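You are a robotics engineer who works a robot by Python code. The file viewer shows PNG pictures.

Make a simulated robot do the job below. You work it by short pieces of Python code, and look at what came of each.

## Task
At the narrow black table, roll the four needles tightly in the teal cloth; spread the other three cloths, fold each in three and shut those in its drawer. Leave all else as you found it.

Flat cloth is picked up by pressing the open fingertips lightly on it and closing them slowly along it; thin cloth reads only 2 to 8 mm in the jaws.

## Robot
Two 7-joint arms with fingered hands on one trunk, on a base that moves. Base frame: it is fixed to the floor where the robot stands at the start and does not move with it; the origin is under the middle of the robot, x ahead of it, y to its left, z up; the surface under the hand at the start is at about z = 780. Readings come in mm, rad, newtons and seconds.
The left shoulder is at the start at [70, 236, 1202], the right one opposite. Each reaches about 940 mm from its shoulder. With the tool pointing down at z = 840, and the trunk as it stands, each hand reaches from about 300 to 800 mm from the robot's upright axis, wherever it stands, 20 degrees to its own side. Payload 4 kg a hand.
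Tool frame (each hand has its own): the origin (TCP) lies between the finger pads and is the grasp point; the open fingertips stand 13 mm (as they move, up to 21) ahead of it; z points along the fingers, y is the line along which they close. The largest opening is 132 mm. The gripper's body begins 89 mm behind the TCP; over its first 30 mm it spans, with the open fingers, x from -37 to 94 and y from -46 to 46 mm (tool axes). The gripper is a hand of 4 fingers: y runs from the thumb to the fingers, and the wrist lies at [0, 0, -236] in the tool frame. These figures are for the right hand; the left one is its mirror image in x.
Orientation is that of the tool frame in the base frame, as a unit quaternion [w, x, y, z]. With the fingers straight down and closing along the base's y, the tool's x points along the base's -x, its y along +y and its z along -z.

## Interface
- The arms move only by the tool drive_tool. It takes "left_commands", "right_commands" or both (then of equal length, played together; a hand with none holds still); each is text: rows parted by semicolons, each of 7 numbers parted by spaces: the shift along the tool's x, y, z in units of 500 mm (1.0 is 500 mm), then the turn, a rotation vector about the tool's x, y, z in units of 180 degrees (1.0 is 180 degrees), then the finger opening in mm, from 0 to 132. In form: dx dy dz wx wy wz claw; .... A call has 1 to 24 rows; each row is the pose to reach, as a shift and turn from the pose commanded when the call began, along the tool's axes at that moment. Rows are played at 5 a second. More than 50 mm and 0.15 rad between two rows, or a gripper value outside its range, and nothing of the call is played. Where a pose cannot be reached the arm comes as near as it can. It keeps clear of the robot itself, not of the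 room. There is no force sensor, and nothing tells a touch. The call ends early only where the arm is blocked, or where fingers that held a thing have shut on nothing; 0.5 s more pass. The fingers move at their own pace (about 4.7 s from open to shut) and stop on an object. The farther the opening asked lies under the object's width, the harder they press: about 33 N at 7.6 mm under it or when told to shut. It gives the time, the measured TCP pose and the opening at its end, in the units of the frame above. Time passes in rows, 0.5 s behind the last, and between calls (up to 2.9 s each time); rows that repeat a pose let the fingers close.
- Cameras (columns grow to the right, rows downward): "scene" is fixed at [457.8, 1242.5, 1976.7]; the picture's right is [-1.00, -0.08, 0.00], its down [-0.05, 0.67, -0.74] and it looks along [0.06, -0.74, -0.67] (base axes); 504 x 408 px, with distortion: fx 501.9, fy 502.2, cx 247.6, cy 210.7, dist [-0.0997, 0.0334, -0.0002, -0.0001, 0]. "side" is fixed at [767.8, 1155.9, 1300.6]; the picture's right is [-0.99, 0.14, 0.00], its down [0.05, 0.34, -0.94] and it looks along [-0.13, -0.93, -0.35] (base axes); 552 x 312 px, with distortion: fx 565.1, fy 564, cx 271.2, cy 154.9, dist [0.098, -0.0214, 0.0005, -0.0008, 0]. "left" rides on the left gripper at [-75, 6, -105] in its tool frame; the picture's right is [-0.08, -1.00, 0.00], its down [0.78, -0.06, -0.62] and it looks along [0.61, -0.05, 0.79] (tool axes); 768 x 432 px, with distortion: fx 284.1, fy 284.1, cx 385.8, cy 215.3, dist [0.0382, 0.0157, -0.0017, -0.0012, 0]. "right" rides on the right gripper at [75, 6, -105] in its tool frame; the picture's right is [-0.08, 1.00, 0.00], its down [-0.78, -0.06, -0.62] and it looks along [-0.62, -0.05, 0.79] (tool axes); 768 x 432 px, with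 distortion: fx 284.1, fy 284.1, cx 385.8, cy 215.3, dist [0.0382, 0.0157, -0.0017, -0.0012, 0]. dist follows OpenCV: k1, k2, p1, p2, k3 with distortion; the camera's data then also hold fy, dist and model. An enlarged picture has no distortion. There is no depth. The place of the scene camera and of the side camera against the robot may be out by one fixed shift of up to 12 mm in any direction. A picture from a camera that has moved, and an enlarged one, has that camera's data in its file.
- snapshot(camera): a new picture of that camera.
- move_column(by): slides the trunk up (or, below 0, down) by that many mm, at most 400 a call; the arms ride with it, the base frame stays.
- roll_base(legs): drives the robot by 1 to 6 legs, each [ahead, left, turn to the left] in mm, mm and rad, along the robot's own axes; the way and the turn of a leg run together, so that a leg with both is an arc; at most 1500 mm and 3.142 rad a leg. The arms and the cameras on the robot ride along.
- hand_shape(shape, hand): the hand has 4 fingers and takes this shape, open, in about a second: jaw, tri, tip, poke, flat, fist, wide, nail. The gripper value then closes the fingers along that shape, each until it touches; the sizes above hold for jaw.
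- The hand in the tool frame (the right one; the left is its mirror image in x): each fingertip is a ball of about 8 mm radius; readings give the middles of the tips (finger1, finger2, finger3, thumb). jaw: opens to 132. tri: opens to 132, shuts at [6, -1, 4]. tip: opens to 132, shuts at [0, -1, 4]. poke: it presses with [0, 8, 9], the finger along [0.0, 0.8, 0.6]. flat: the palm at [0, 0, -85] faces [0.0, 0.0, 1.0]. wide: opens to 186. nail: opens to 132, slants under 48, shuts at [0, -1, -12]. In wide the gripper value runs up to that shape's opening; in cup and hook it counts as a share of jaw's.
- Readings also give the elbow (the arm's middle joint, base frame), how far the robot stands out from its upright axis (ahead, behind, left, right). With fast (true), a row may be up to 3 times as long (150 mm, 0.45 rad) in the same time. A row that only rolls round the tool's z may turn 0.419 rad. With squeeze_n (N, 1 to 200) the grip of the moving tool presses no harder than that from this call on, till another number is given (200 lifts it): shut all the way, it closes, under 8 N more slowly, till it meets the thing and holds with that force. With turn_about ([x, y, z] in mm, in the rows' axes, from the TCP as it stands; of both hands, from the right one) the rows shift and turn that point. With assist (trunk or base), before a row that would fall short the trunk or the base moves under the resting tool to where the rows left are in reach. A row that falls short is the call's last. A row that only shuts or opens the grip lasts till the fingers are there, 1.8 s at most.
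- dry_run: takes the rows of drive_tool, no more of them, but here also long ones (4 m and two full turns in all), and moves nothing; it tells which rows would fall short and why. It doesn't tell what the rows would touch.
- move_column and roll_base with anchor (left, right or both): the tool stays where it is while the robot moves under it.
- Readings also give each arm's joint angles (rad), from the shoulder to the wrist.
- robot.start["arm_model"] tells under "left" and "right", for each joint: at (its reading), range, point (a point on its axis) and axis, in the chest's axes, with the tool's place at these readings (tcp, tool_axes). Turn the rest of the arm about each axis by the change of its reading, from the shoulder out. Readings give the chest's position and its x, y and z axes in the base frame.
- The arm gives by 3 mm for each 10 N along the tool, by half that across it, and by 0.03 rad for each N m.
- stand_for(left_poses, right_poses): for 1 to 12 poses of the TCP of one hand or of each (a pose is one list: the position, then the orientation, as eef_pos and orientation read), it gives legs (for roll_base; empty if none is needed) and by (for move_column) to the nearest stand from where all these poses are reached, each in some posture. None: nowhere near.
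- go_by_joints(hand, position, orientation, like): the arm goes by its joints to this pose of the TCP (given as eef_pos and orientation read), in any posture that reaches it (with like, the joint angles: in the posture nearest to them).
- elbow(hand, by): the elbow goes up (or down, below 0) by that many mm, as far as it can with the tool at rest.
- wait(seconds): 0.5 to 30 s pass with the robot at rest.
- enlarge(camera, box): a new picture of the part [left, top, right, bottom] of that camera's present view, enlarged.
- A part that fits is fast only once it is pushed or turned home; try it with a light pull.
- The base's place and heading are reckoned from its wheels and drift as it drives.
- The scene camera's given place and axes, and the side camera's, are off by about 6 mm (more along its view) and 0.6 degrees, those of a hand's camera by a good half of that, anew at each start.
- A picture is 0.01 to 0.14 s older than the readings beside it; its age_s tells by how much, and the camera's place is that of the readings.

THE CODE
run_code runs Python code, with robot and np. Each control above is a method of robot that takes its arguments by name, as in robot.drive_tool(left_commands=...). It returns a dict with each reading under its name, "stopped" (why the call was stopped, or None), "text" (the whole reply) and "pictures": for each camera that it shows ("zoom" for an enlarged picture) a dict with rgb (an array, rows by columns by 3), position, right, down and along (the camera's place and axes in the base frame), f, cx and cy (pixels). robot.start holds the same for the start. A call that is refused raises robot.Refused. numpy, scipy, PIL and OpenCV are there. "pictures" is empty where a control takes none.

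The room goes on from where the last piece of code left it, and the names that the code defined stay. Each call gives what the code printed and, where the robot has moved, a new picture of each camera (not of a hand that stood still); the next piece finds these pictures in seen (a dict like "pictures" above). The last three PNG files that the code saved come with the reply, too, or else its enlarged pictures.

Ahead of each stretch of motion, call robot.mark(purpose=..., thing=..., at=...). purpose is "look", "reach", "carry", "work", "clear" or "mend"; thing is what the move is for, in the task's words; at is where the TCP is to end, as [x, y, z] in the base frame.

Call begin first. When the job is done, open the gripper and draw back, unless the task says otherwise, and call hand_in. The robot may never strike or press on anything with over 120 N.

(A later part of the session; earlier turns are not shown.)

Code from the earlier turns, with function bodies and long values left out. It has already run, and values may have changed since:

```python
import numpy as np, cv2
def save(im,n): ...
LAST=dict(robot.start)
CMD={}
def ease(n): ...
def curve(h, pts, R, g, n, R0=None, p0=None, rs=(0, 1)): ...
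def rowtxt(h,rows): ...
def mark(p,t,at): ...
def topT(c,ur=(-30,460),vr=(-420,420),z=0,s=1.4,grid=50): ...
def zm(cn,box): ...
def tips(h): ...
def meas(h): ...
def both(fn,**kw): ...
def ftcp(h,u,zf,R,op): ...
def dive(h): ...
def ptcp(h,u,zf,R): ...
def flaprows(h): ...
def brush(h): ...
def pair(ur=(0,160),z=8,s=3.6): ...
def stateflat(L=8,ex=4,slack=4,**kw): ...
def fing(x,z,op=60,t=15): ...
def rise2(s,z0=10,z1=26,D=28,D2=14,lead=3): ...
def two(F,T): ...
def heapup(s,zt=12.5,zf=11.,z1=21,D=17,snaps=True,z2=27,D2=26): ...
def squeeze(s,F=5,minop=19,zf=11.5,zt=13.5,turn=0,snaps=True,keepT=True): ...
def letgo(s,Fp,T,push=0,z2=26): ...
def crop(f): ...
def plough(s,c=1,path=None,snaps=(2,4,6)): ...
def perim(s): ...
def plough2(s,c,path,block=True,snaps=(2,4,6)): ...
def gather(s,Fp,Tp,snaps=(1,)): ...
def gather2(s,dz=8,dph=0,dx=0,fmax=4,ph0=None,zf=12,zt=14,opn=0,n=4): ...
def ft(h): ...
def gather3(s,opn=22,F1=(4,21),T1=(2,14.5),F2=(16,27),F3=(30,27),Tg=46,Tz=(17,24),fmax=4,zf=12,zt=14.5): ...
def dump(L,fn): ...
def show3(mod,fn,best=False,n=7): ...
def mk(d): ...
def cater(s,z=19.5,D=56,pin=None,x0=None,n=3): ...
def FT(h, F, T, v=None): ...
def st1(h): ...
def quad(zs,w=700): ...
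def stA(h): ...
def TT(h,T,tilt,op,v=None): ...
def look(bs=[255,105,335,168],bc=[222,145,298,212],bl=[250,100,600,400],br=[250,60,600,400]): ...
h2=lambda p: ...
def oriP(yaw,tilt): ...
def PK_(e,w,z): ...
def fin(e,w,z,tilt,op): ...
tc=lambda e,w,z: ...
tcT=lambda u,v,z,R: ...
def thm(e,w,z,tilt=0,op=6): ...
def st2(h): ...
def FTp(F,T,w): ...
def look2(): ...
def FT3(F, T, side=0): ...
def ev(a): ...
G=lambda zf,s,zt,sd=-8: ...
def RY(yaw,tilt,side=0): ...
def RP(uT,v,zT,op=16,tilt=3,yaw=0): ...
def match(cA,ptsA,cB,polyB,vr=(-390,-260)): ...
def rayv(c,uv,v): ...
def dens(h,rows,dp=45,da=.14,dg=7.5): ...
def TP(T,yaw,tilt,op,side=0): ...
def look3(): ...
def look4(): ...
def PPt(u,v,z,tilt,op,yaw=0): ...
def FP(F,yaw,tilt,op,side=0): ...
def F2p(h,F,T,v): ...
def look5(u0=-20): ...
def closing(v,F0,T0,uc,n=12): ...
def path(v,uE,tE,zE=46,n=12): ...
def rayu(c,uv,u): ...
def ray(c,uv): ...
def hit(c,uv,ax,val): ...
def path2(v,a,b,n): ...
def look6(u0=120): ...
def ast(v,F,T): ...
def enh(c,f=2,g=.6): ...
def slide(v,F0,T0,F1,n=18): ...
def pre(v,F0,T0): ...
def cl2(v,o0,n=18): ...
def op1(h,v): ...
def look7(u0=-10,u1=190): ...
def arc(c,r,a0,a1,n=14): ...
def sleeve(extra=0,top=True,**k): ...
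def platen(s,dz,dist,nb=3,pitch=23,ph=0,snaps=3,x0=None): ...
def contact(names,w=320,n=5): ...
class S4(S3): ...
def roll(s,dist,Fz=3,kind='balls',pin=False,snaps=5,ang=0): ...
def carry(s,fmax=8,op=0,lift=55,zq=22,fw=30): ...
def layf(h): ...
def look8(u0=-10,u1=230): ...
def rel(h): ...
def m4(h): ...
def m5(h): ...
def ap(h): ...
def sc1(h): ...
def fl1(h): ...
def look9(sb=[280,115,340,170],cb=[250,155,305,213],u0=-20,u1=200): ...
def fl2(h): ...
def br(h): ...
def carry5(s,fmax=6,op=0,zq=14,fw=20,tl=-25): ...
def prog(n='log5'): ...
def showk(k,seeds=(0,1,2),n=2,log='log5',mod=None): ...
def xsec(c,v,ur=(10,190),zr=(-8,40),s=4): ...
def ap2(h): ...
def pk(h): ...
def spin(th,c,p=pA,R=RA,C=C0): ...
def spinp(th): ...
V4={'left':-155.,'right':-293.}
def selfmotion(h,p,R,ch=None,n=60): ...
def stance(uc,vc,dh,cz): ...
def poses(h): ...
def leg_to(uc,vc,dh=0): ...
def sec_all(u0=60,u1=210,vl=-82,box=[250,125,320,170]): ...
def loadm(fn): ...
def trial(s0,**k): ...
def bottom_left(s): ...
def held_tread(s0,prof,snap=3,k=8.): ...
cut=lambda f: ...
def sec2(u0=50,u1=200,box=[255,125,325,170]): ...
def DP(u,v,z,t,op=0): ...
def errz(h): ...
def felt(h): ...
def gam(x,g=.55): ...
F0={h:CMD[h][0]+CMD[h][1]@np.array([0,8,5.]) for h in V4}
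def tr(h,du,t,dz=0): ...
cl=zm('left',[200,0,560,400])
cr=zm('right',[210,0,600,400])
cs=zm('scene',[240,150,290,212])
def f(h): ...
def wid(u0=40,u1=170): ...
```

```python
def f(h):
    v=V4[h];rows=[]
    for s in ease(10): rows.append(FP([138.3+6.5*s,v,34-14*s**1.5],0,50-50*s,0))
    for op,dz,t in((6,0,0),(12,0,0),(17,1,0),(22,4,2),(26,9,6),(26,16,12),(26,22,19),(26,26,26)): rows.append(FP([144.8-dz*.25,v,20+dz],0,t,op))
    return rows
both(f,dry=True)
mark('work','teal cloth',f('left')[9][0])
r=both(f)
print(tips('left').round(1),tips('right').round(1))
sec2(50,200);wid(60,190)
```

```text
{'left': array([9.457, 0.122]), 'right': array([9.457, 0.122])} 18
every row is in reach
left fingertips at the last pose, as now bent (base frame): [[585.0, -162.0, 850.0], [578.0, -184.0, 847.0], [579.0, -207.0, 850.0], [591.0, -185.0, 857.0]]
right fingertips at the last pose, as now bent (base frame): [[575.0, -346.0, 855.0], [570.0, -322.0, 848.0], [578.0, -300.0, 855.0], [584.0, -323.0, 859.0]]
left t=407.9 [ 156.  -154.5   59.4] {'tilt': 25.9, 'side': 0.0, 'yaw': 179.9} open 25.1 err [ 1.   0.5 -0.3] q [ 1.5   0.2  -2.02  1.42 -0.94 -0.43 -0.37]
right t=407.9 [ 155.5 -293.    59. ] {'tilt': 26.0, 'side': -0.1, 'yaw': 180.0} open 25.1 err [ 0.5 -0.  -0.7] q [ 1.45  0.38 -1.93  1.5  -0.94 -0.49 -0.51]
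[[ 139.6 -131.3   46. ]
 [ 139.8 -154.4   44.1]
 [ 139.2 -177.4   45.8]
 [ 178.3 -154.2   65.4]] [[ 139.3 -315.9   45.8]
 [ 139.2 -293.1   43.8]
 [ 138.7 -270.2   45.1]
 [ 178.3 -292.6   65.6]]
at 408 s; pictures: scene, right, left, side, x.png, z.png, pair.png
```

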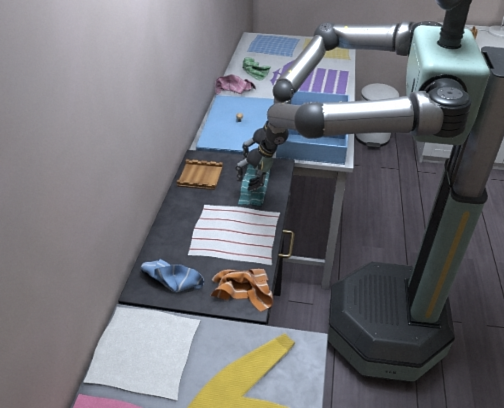

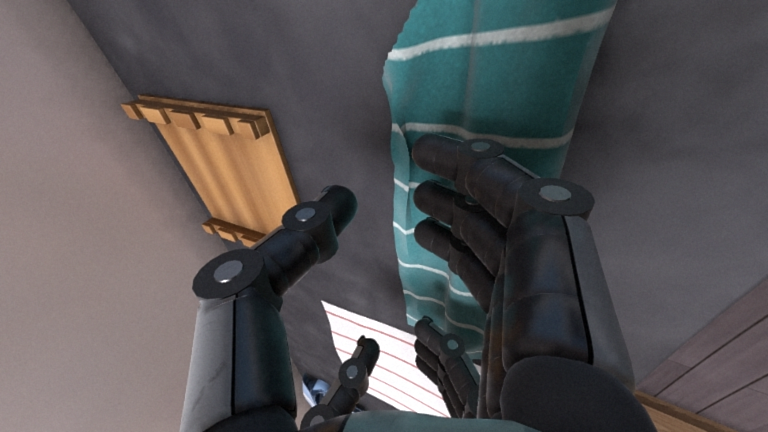

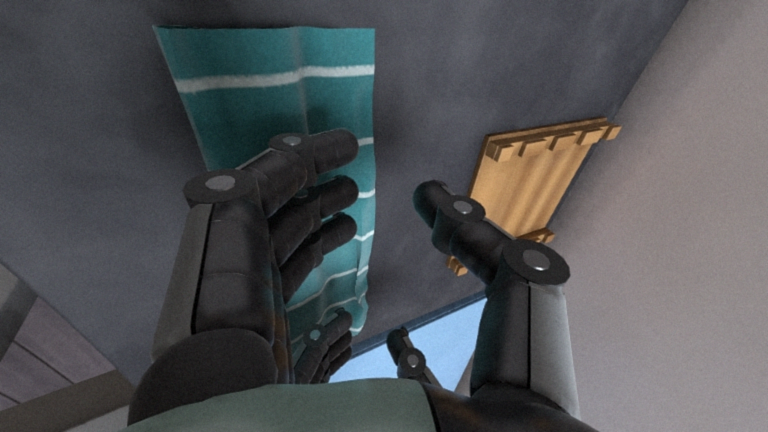

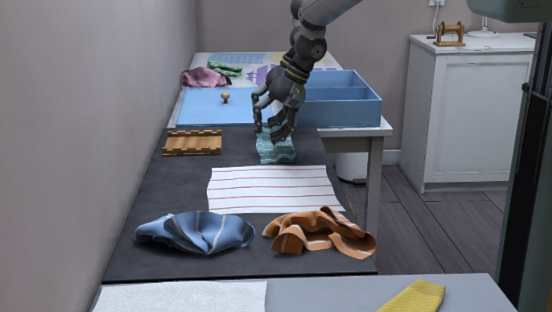

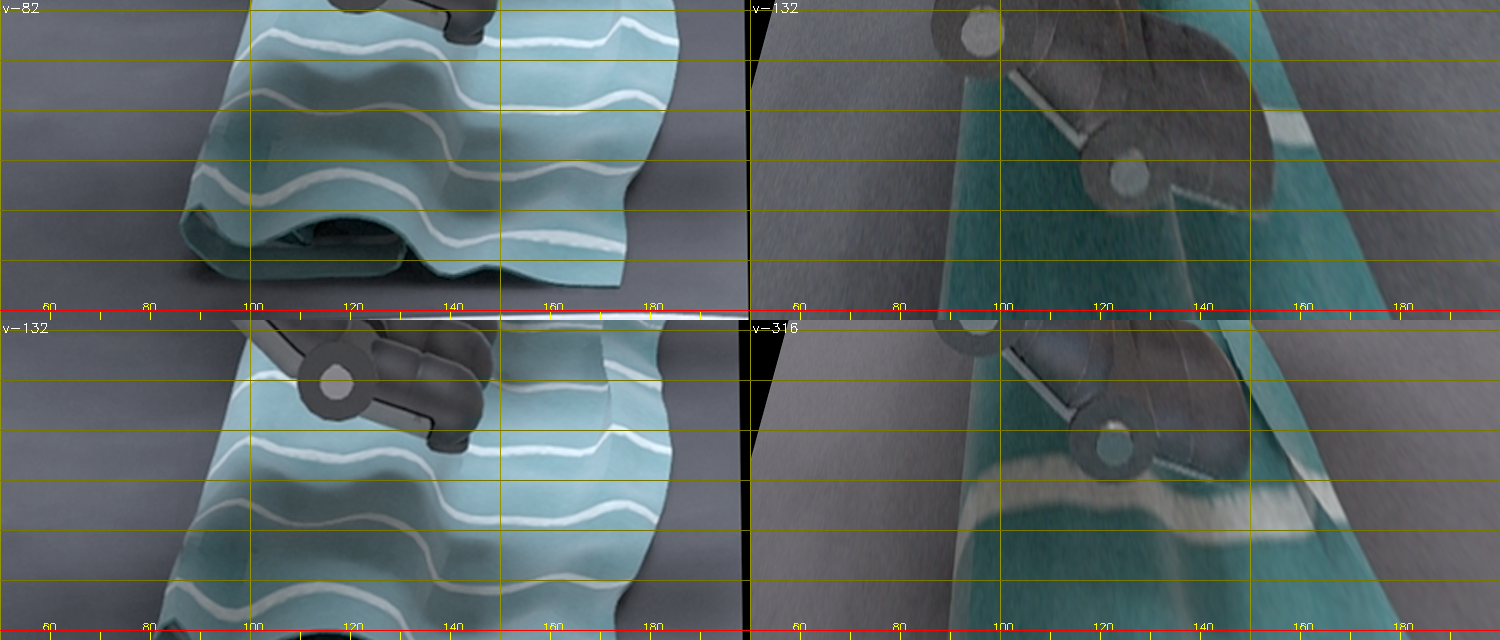

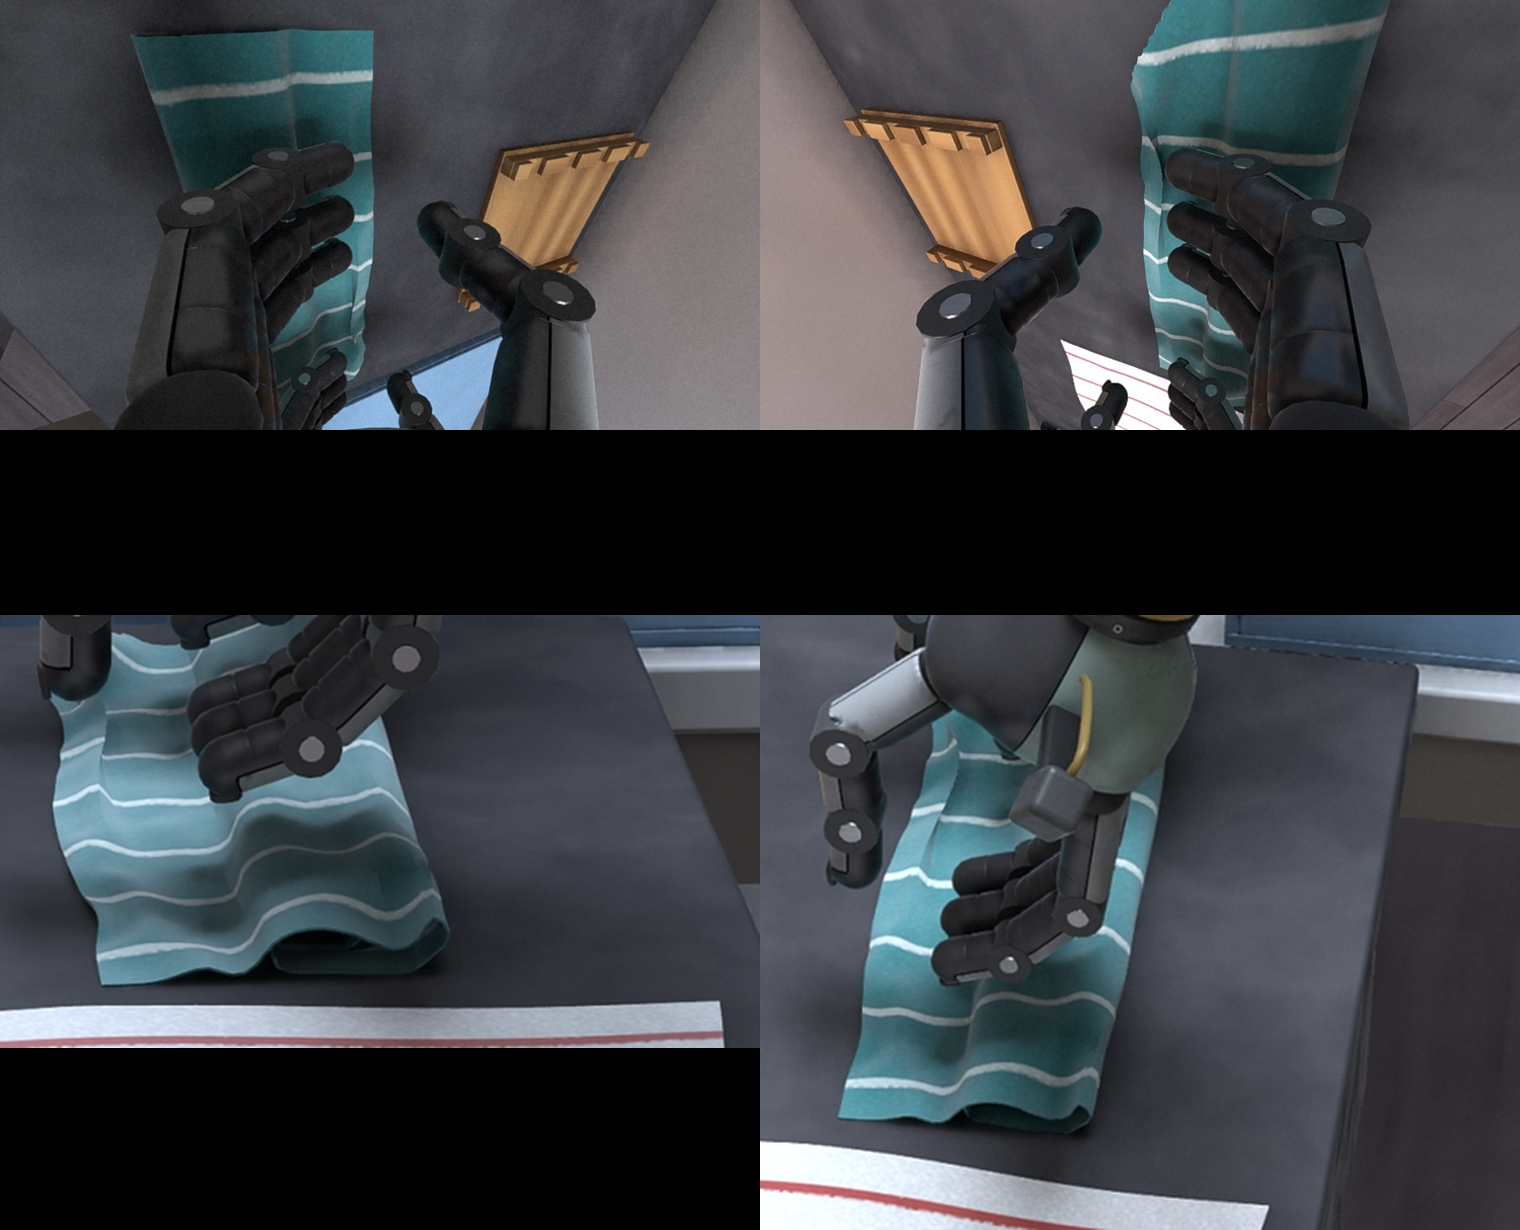

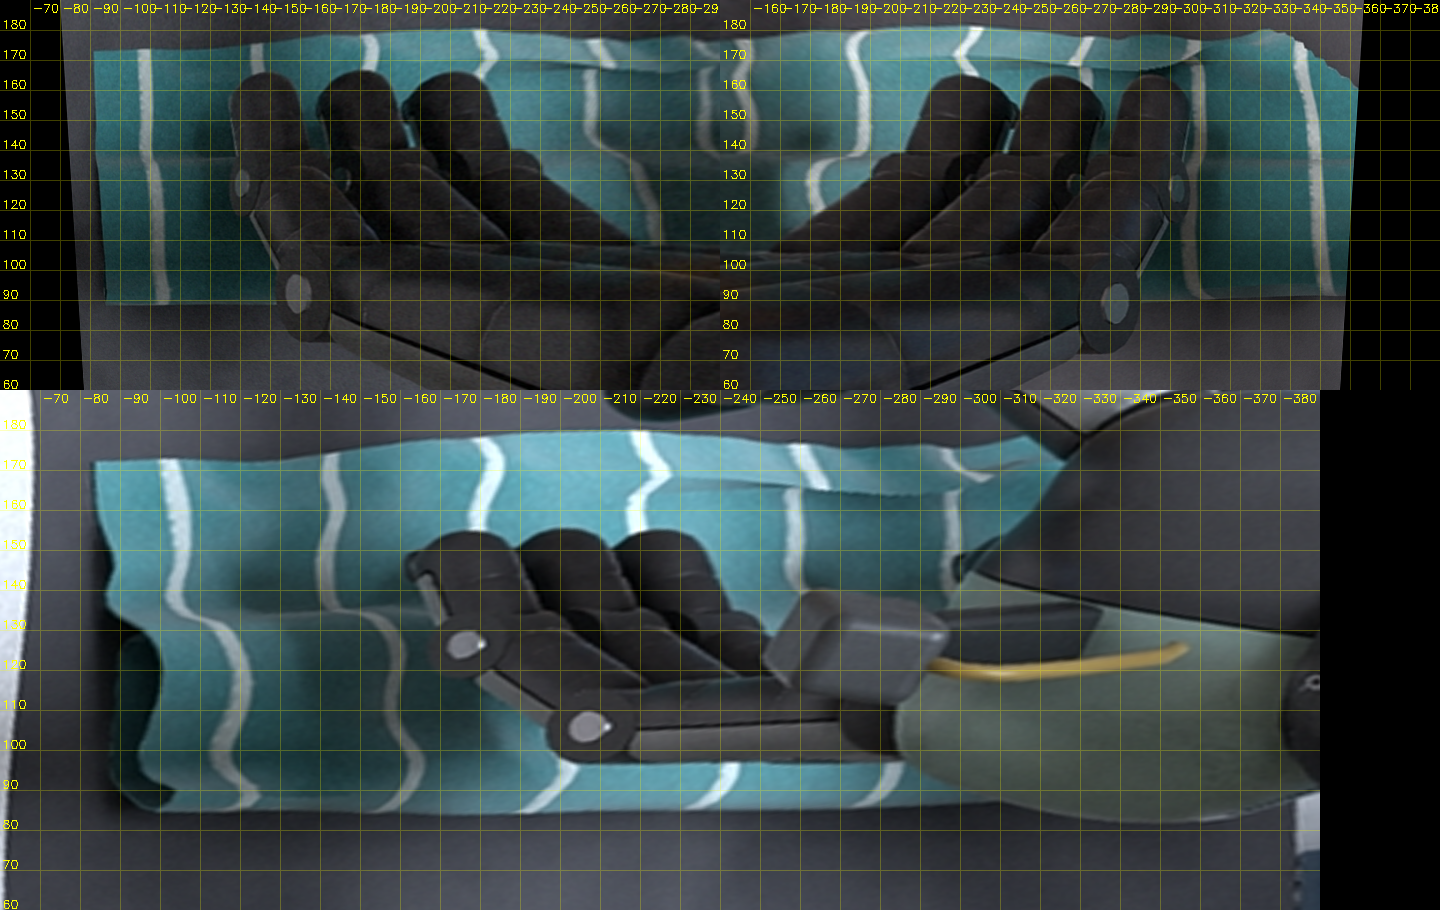

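```python
zs=zm('side',[255,110,325,170]);cl=zm('left',[140,60,480,380])
save(np.hstack([xsec(zs,-121,(60,200),(0,130),5),xsec(cl,-121,(60,200),(0,130),5)]),'x.png')
print(meas('left')[0])
```

```text
[ 155.991 -154.5     59.4  ]
at 408 s; pictures: x.png
```

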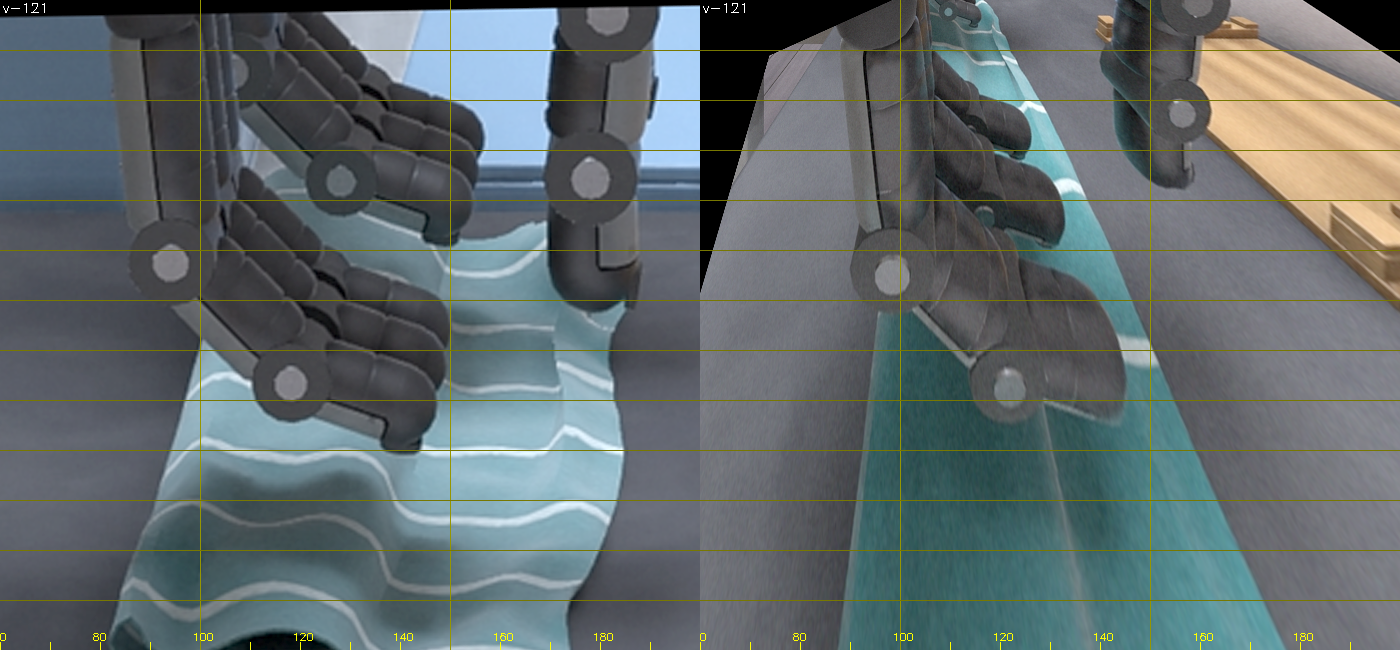

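```python
DIPo=np.array([0,27.7,-8.9]);OPP=8
def f(h):
    v=V4[h];rows=[]
    for i,s in enumerate(ease(12)): rows.append(DP(120+11*min(1,s*1.3),v,53-32*s**1.3,26+39.5*min(1,s*1.15),OPP))
    return rows
both(f,dry=True)
test=[DP(131,0,20,65.5,8),DP(90,0,20,65.5,8),DP(60,0,20,65.5,8),DP(30,0,20,47,8)]
r=robot.dry_run(**{h+'_commands':rowtxt(h,[(p+[0,V4[h],0],R,g) for p,R,g in test]) for h in V4});print(r['text'][:300])
mark('reach','teal cloth',f('left')[-1][0])
r=both(f);ZD={'left':21.,'right':21.};UD=131.;TD=65.5
print(LAST['left_fingertips'],LAST['right_fingertips']);print(tips('left').round(1),tips('right').round(1))
sec2(50,200)
```

```text
{'left': array([6.006, 0.082]), 'right': array([6.006, 0.082])} 12
every row is in reach
left fingertips at the last pose, as now bent (base frame): [[577.0, -161.0, 817.0], [576.0, -184.0, 817.0], [574.0, -207.0, 817.0], [593.0, -185.0, 857.0]]
right fingertips at the last pose, as now bent (base frame): [[564.0, -345.0, 819.0], [567.0, -322.0, 819.0], [568.0, -299.0, 819.0], [583.0, -323.0, 860.0]]
every row is in reach
left fingertips at the last pose, as now bent (base frame): [[476.0, -152.0, 811.0], [475.0, -175.0, 810.0], [472.0, -198.0, 811.0], [503.0, -178.0, 844.0]]
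right fingertips at the last pose, as now bent (base frame): [[463.0, -336.0, 813.0], [465.0, -313.0, 813.0], [467.0, -29
left t=410.6 [ 151.1 -154.3   41.3] {'tilt': 65.3, 'side': 0.2, 'yaw': -179.1} open 7.8 err [ 0.5  0.7 -1.2] q [ 1.4   0.07 -2.43  1.55 -0.42 -1.28 -0.29]
right t=410.6 [ 150.7 -292.6   42.4] {'tilt': 65.2, 'side': -0.5, 'yaw': 179.8} open 8.4 err [ 0.1  0.4 -0.1] q [ 1.45  0.21 -2.55  1.64 -0.02 -1.27 -0.61]
[[-22.7, 12.3, 4.6], [-0.5, 11.9, 4.3], [22.5, 11.1, 5.7], [0.6, -13.9, 4.1]] [[23.2, 11.7, 5.1], [0.3, 12.3, 5.3], [-22.4, 11.6, 5.0], [-0.1, -13.8, 2.8]]
[[ 150.  -131.7   28.1]
 [ 150.  -153.9   28.7]
 [ 151.7 -176.9   29. ]
 [ 160.6 -154.8   52.2]] [[ 150.3 -315.8   29.6]
 [ 150.3 -292.9   29. ]
 [ 150.4 -270.2   29.8]
 [ 159.  -292.6   53.8]]
at 411 s; pictures: scene, right, left, side, x.png, z.png
```

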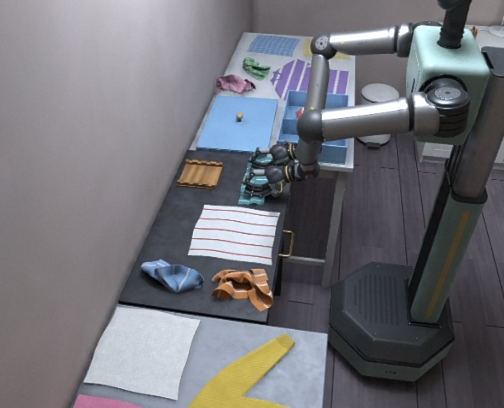

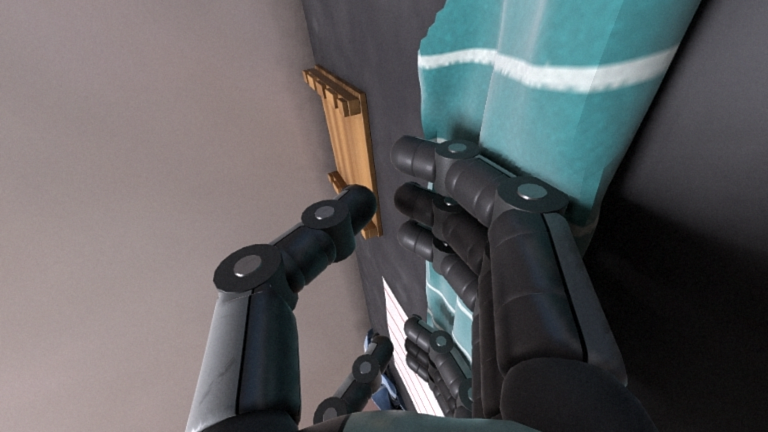

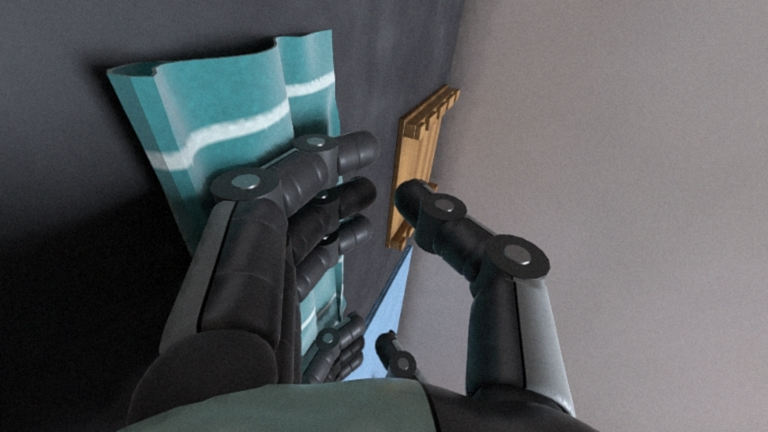

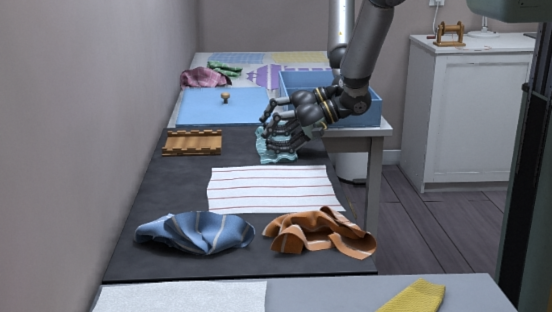

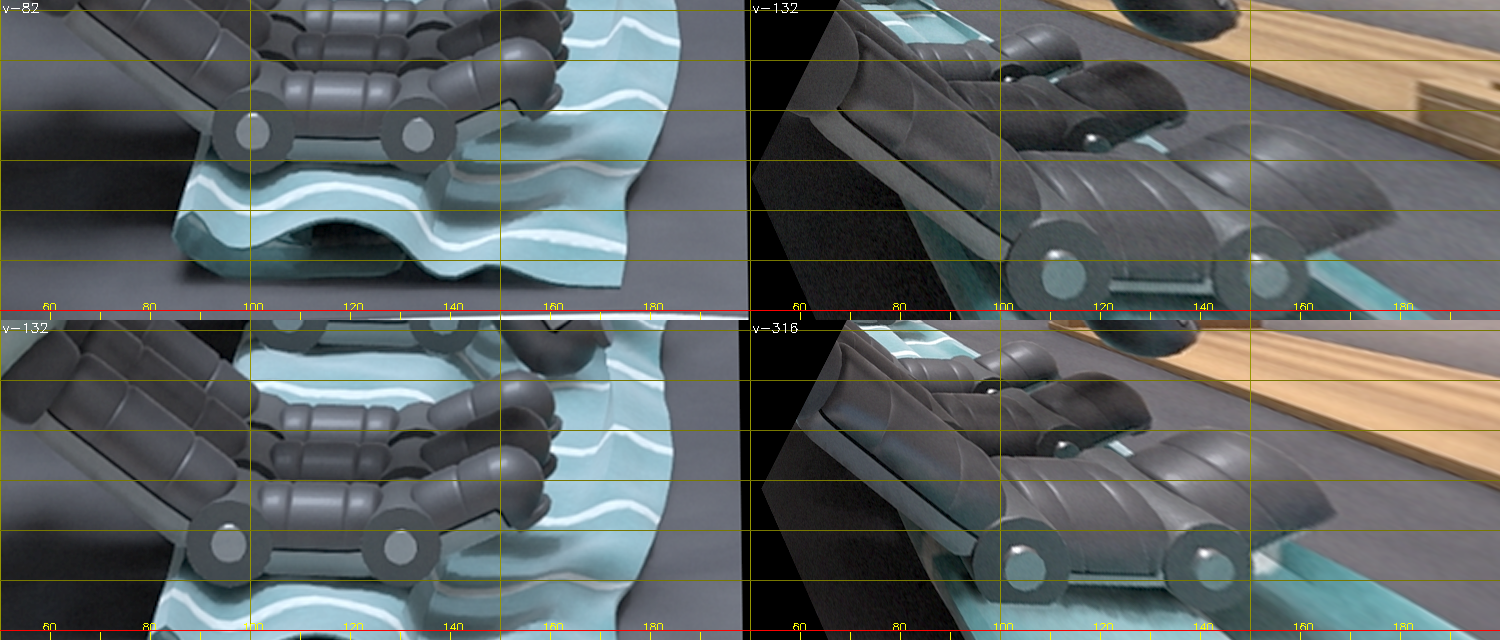

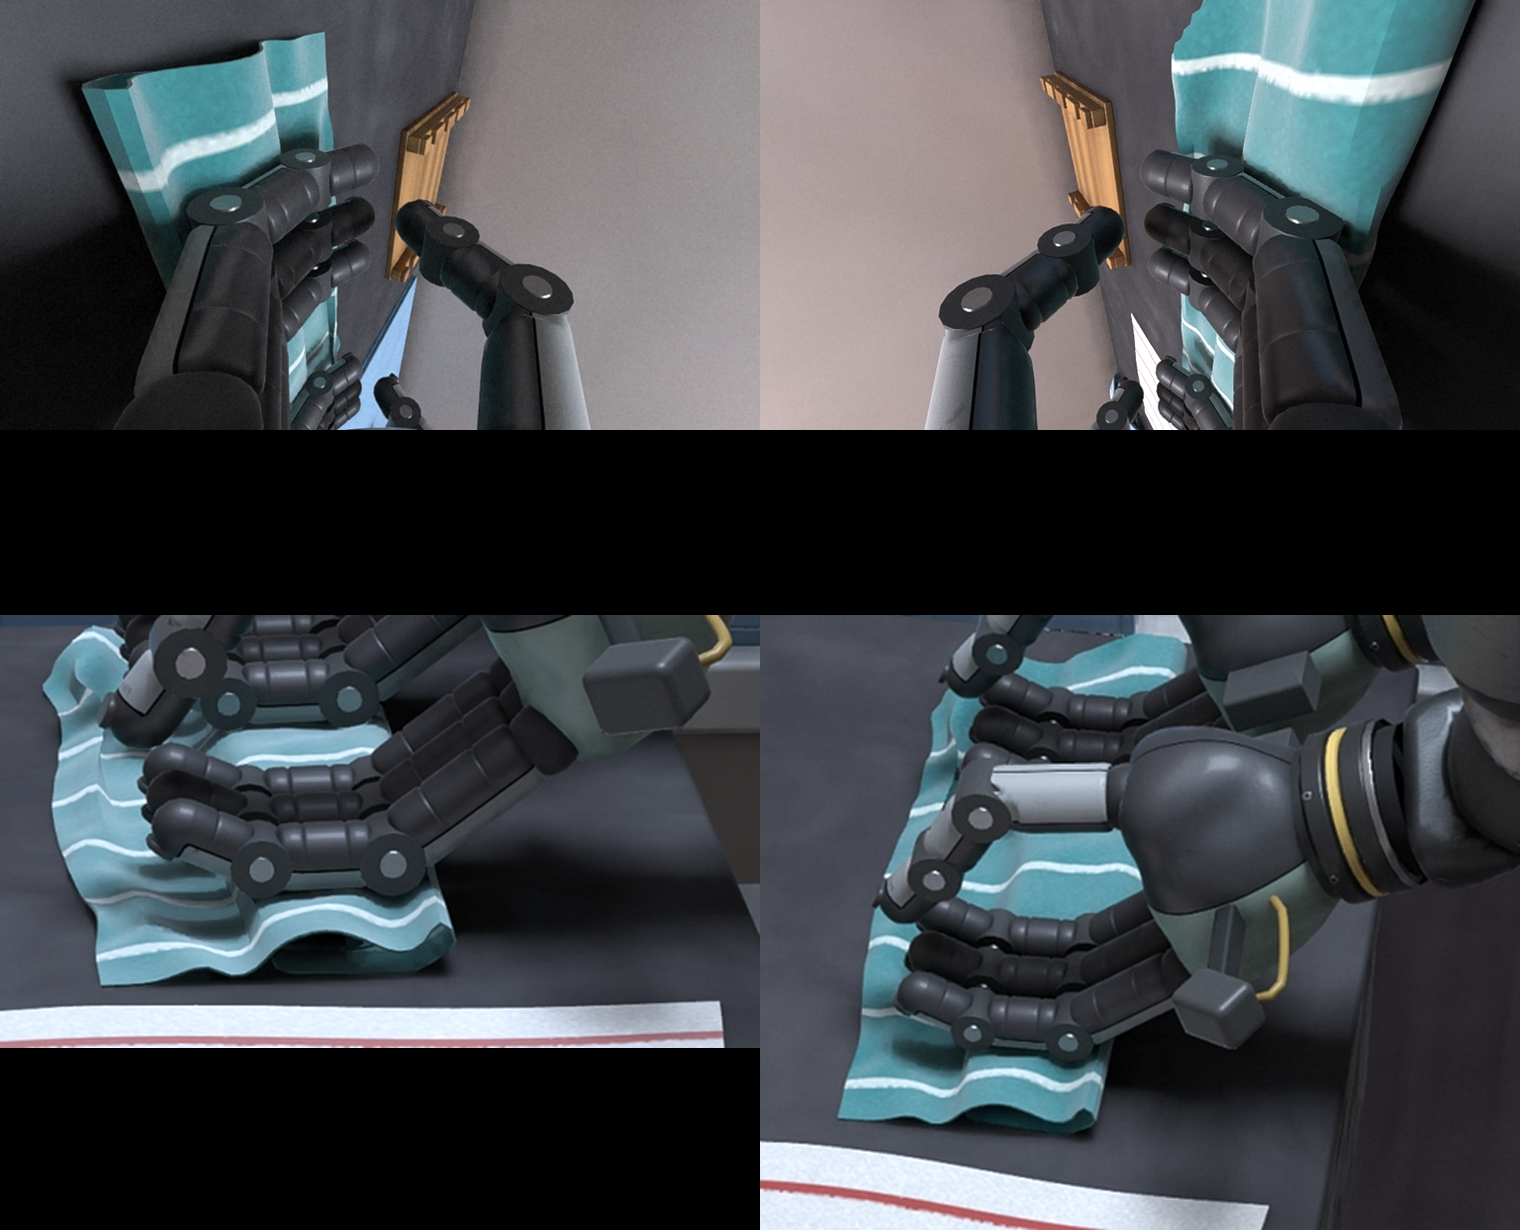

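```python
ZD={'left':19.3,'right':18.7}
def f(h): return [DP(131,V4[h],ZD[h],65.5,8)]*2+[DP(131-30*s,V4[h],ZD[h],65.5,8) for s in ease(9)]
mark('work','teal cloth',DP(35,-155,19,47,8)[0])
r=both(f);UD=101
print(LAST['left_fingertips'],LAST['right_fingertips'])
sec2(40,190);wid(50,180)
```

```text
left t=413.5 [ 121.  -154.3   40.7] {'tilt': 65.2, 'side': 0.1, 'yaw': -178.8} open 7.8 err [ 0.5  0.7 -0.1] q [ 1.38  0.1  -2.41  1.62 -0.45 -1.36 -0.29]
right t=413.5 [ 120.9 -292.9   41.8] {'tilt': 65.0, 'side': -0.5, 'yaw': 179.5} open 8.1 err [0.3 0.1 1.6] q [ 1.38  0.28 -2.55  1.7   0.38 -1.33 -1.  ]
[[-22.7, 12.3, 4.6], [-0.5, 11.9, 4.3], [22.5, 11.1, 5.7], [0.6, -13.9, 4.1]] [[23.0, 11.7, 4.6], [0.3, 12.3, 5.3], [-23.3, 12.2, 5.8], [-0.1, -13.8, 2.8]]
at 414 s; pictures: scene, right, left, side, x.png, z.png, pair.png
```

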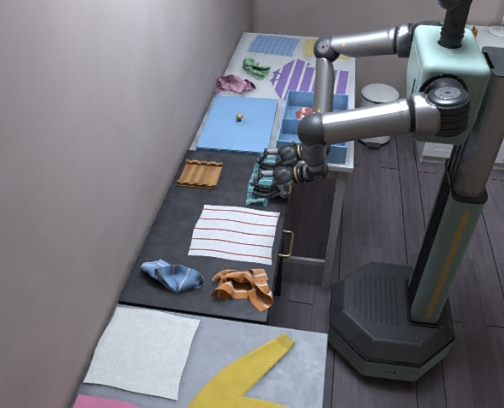

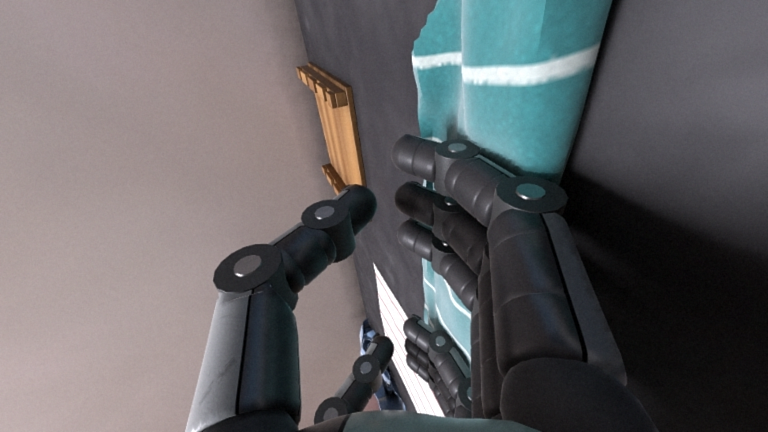

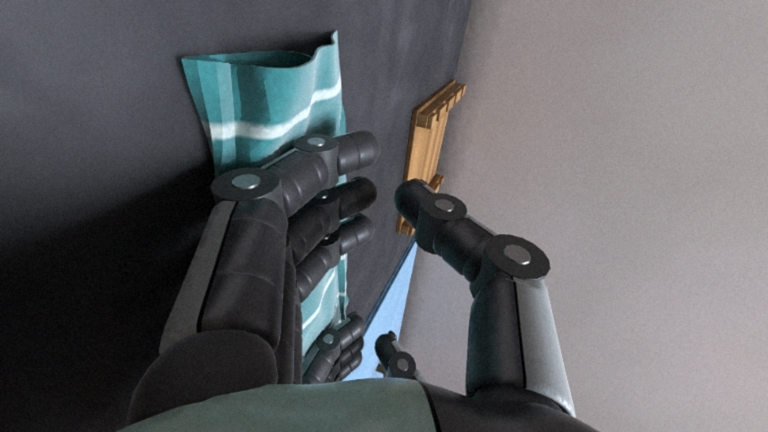

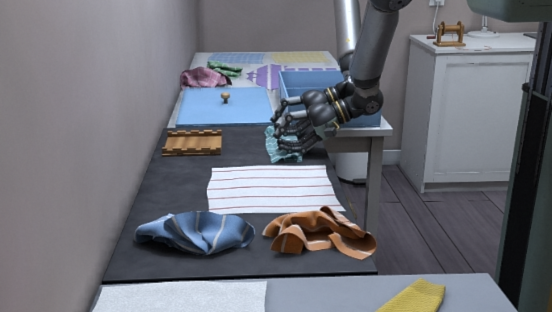

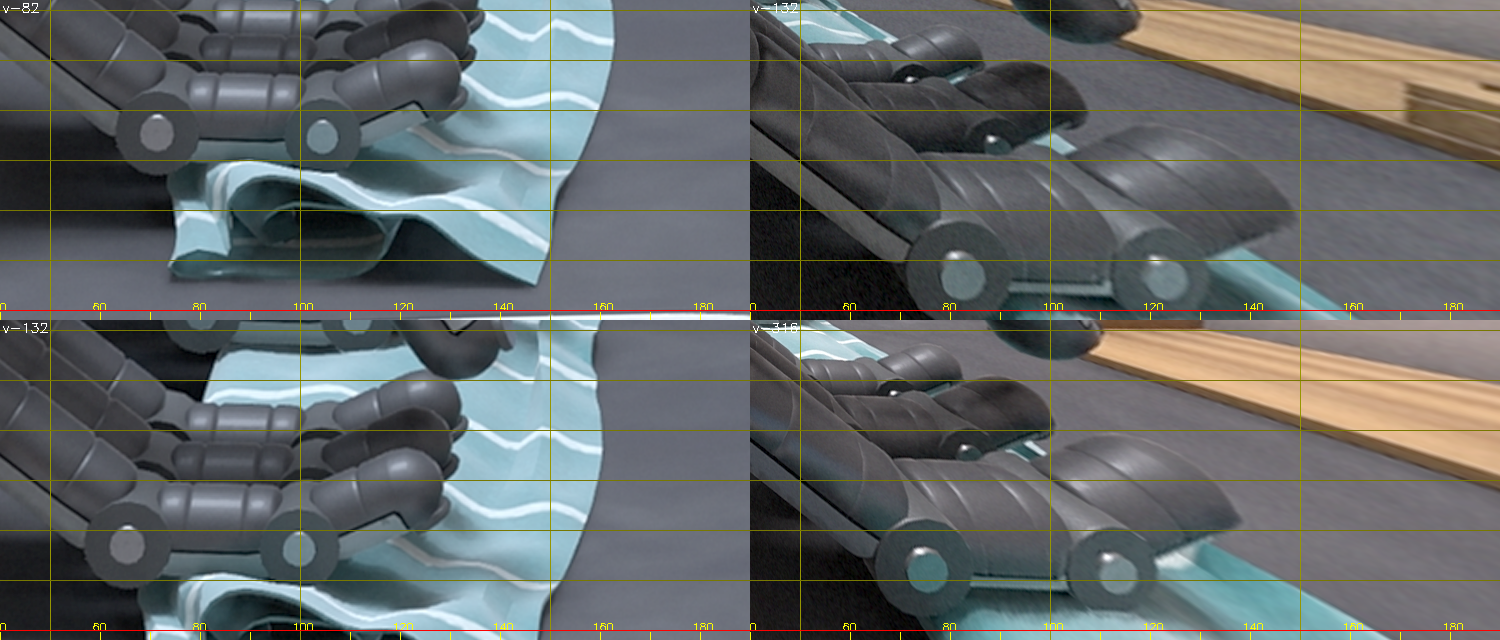

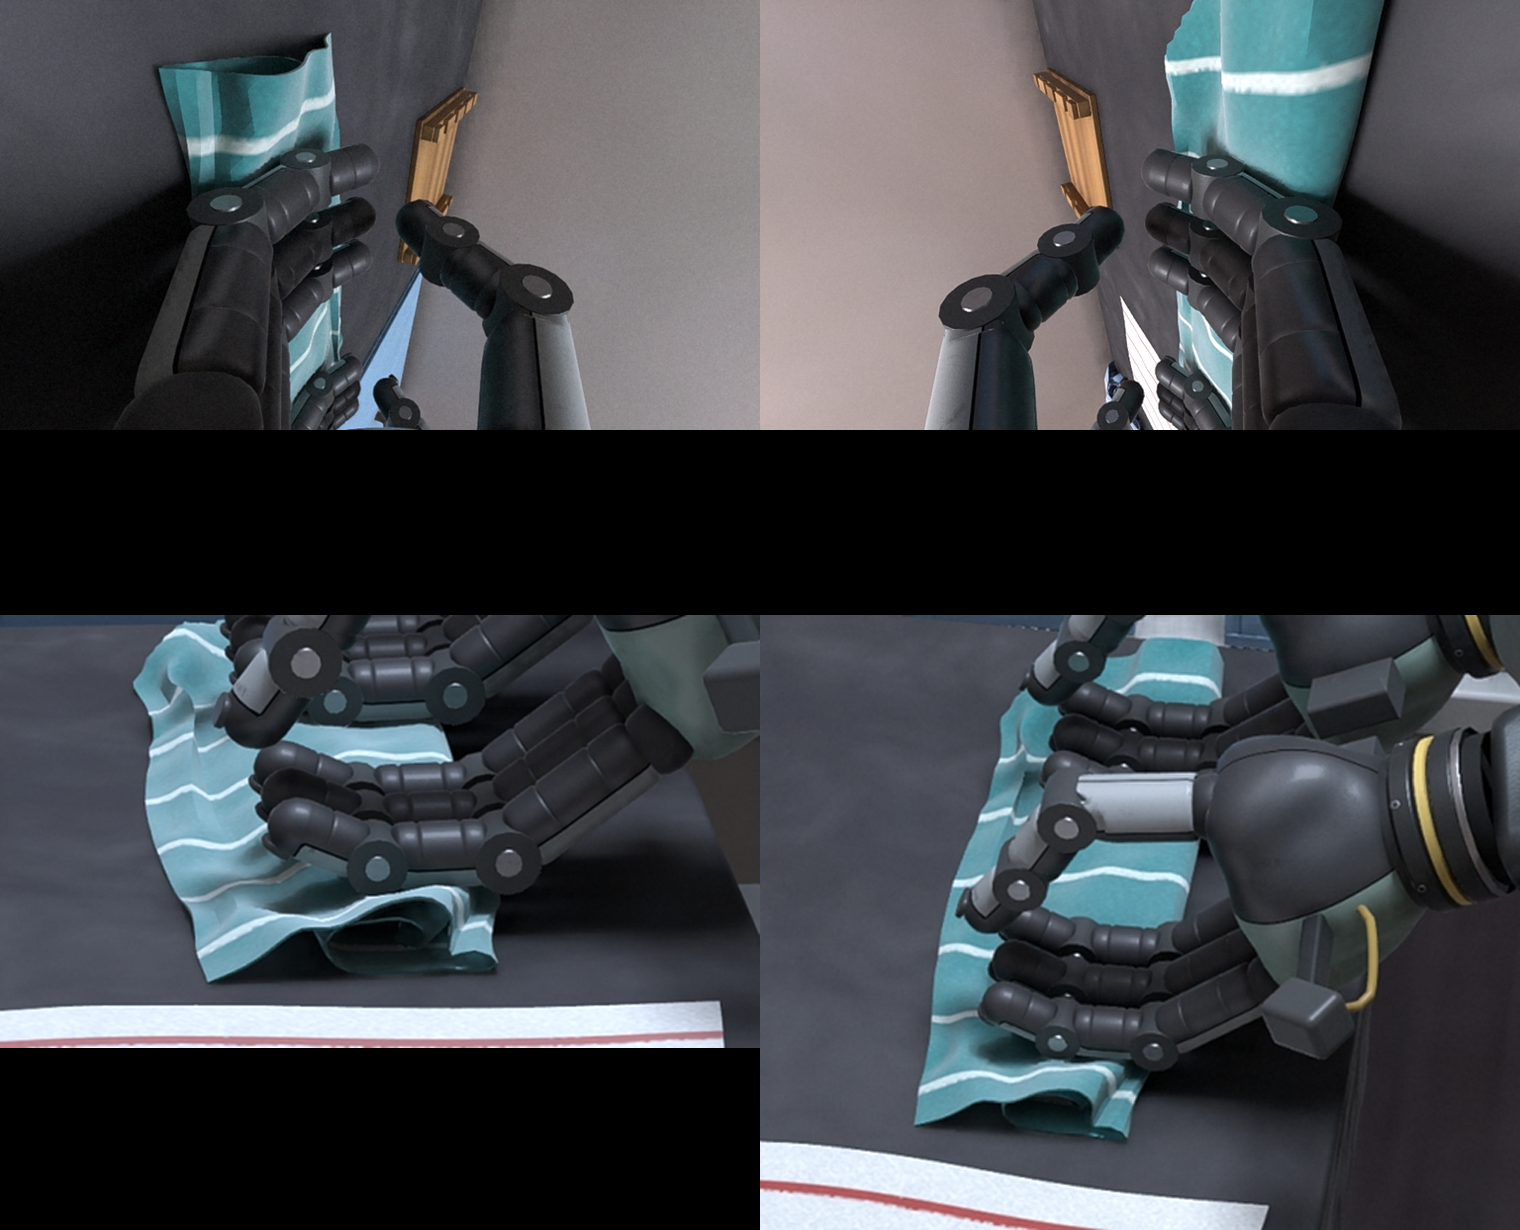

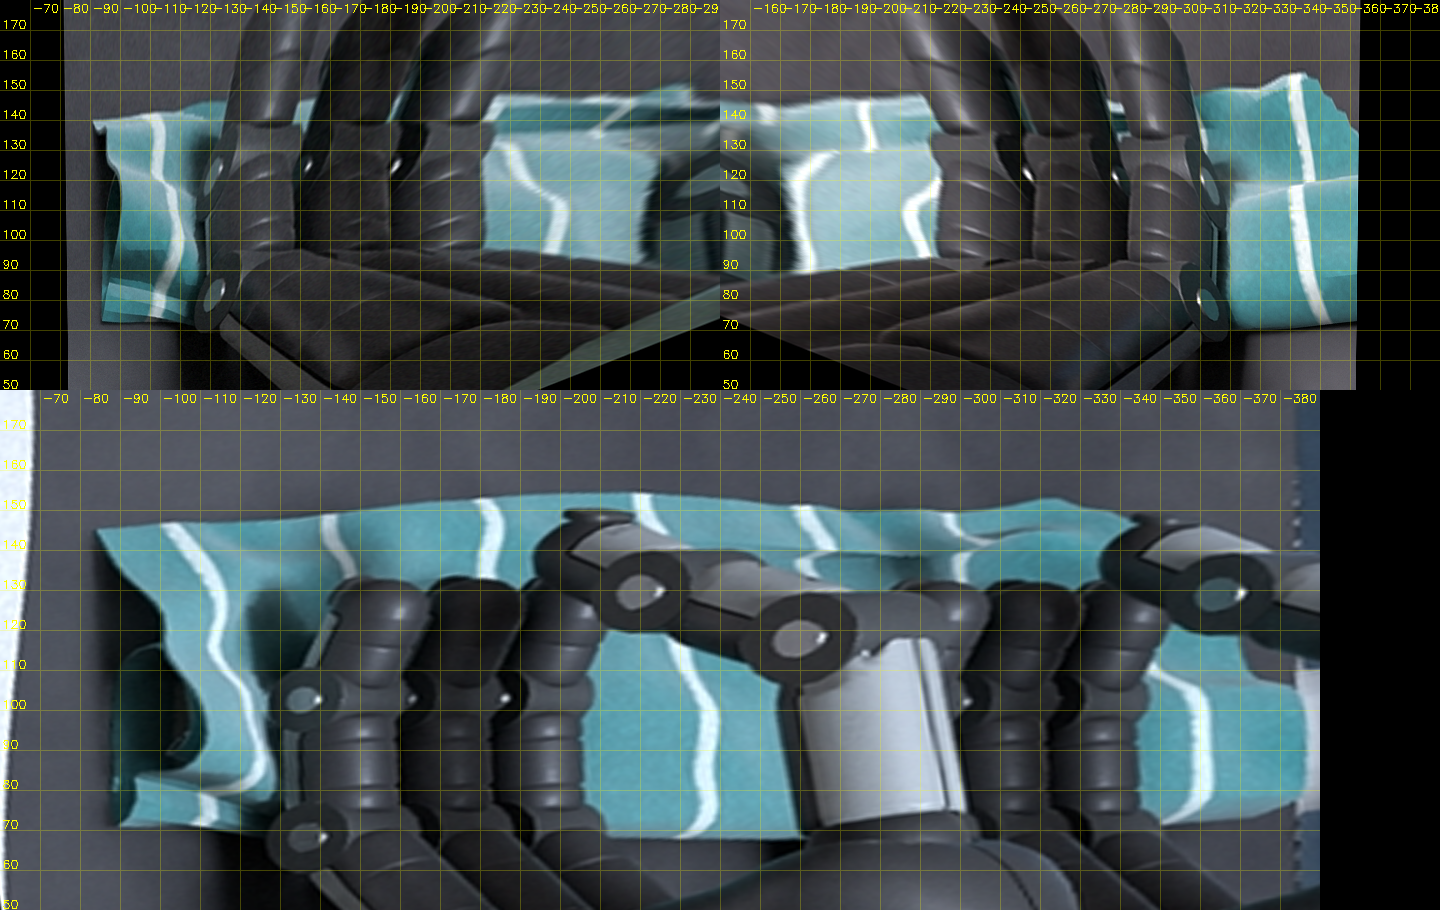

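```python
ZD={'left':19.5,'right':19.4}
def tl(du): return 65.5-21.5*np.clip((du-12)/16,0,1)
def f(h): return [DP(101-du,V4[h],ZD[h],tl(du),8) for du in 40*ease(13)]
both(f,dry=True)
r=both(f);UD=61
print(LAST['left_fingertips'],LAST['right_fingertips'])
sec2(10,160,[265,125,335,170]);wid(20,150)
```

```text
{'left': array([3.35, 0.09]), 'right': array([3.35, 0.09])} 13
every row is in reach
left fingertips at the last pose, as now bent (base frame): [[513.0, -156.0, 816.0], [511.0, -178.0, 816.0], [509.0, -201.0, 816.0], [529.0, -180.0, 835.0]]
right fingertips at the last pose, as now bent (base frame): [[500.0, -339.0, 818.0], [502.0, -316.0, 818.0], [504.0, -293.0, 818.0], [518.0, -318.0, 837.0]]
left t=416.6 [  87.7 -154.8   31.4] {'tilt': 44.0, 'side': -0.1, 'yaw': 180.0} open 7.3 err [ 0.6  0.2 -0.9] q [ 1.32  0.28 -2.05  1.72 -0.83 -1.07 -0.32]
right t=416.6 [  87.9 -292.7   34.2] {'tilt': 43.9, 'side': -0.2, 'yaw': 179.9} open 8.4 err [0.8 0.3 2. ] q [ 0.89  0.64 -1.58  1.84 -0.31 -1.18 -1.27]
[[-22.7, 12.3, 4.6], [0.6, 12.0, 6.1], [23.1, 12.2, 6.8], [0.6, -13.9, 4.1]] [[23.0, 11.7, 4.6], [0.3, 12.3, 5.3], [-22.7, 12.2, 5.3], [-0.1, -13.8, 2.8]]
at 418 s; pictures: scene, right, left, side, x.png, z.png, pair.png
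```

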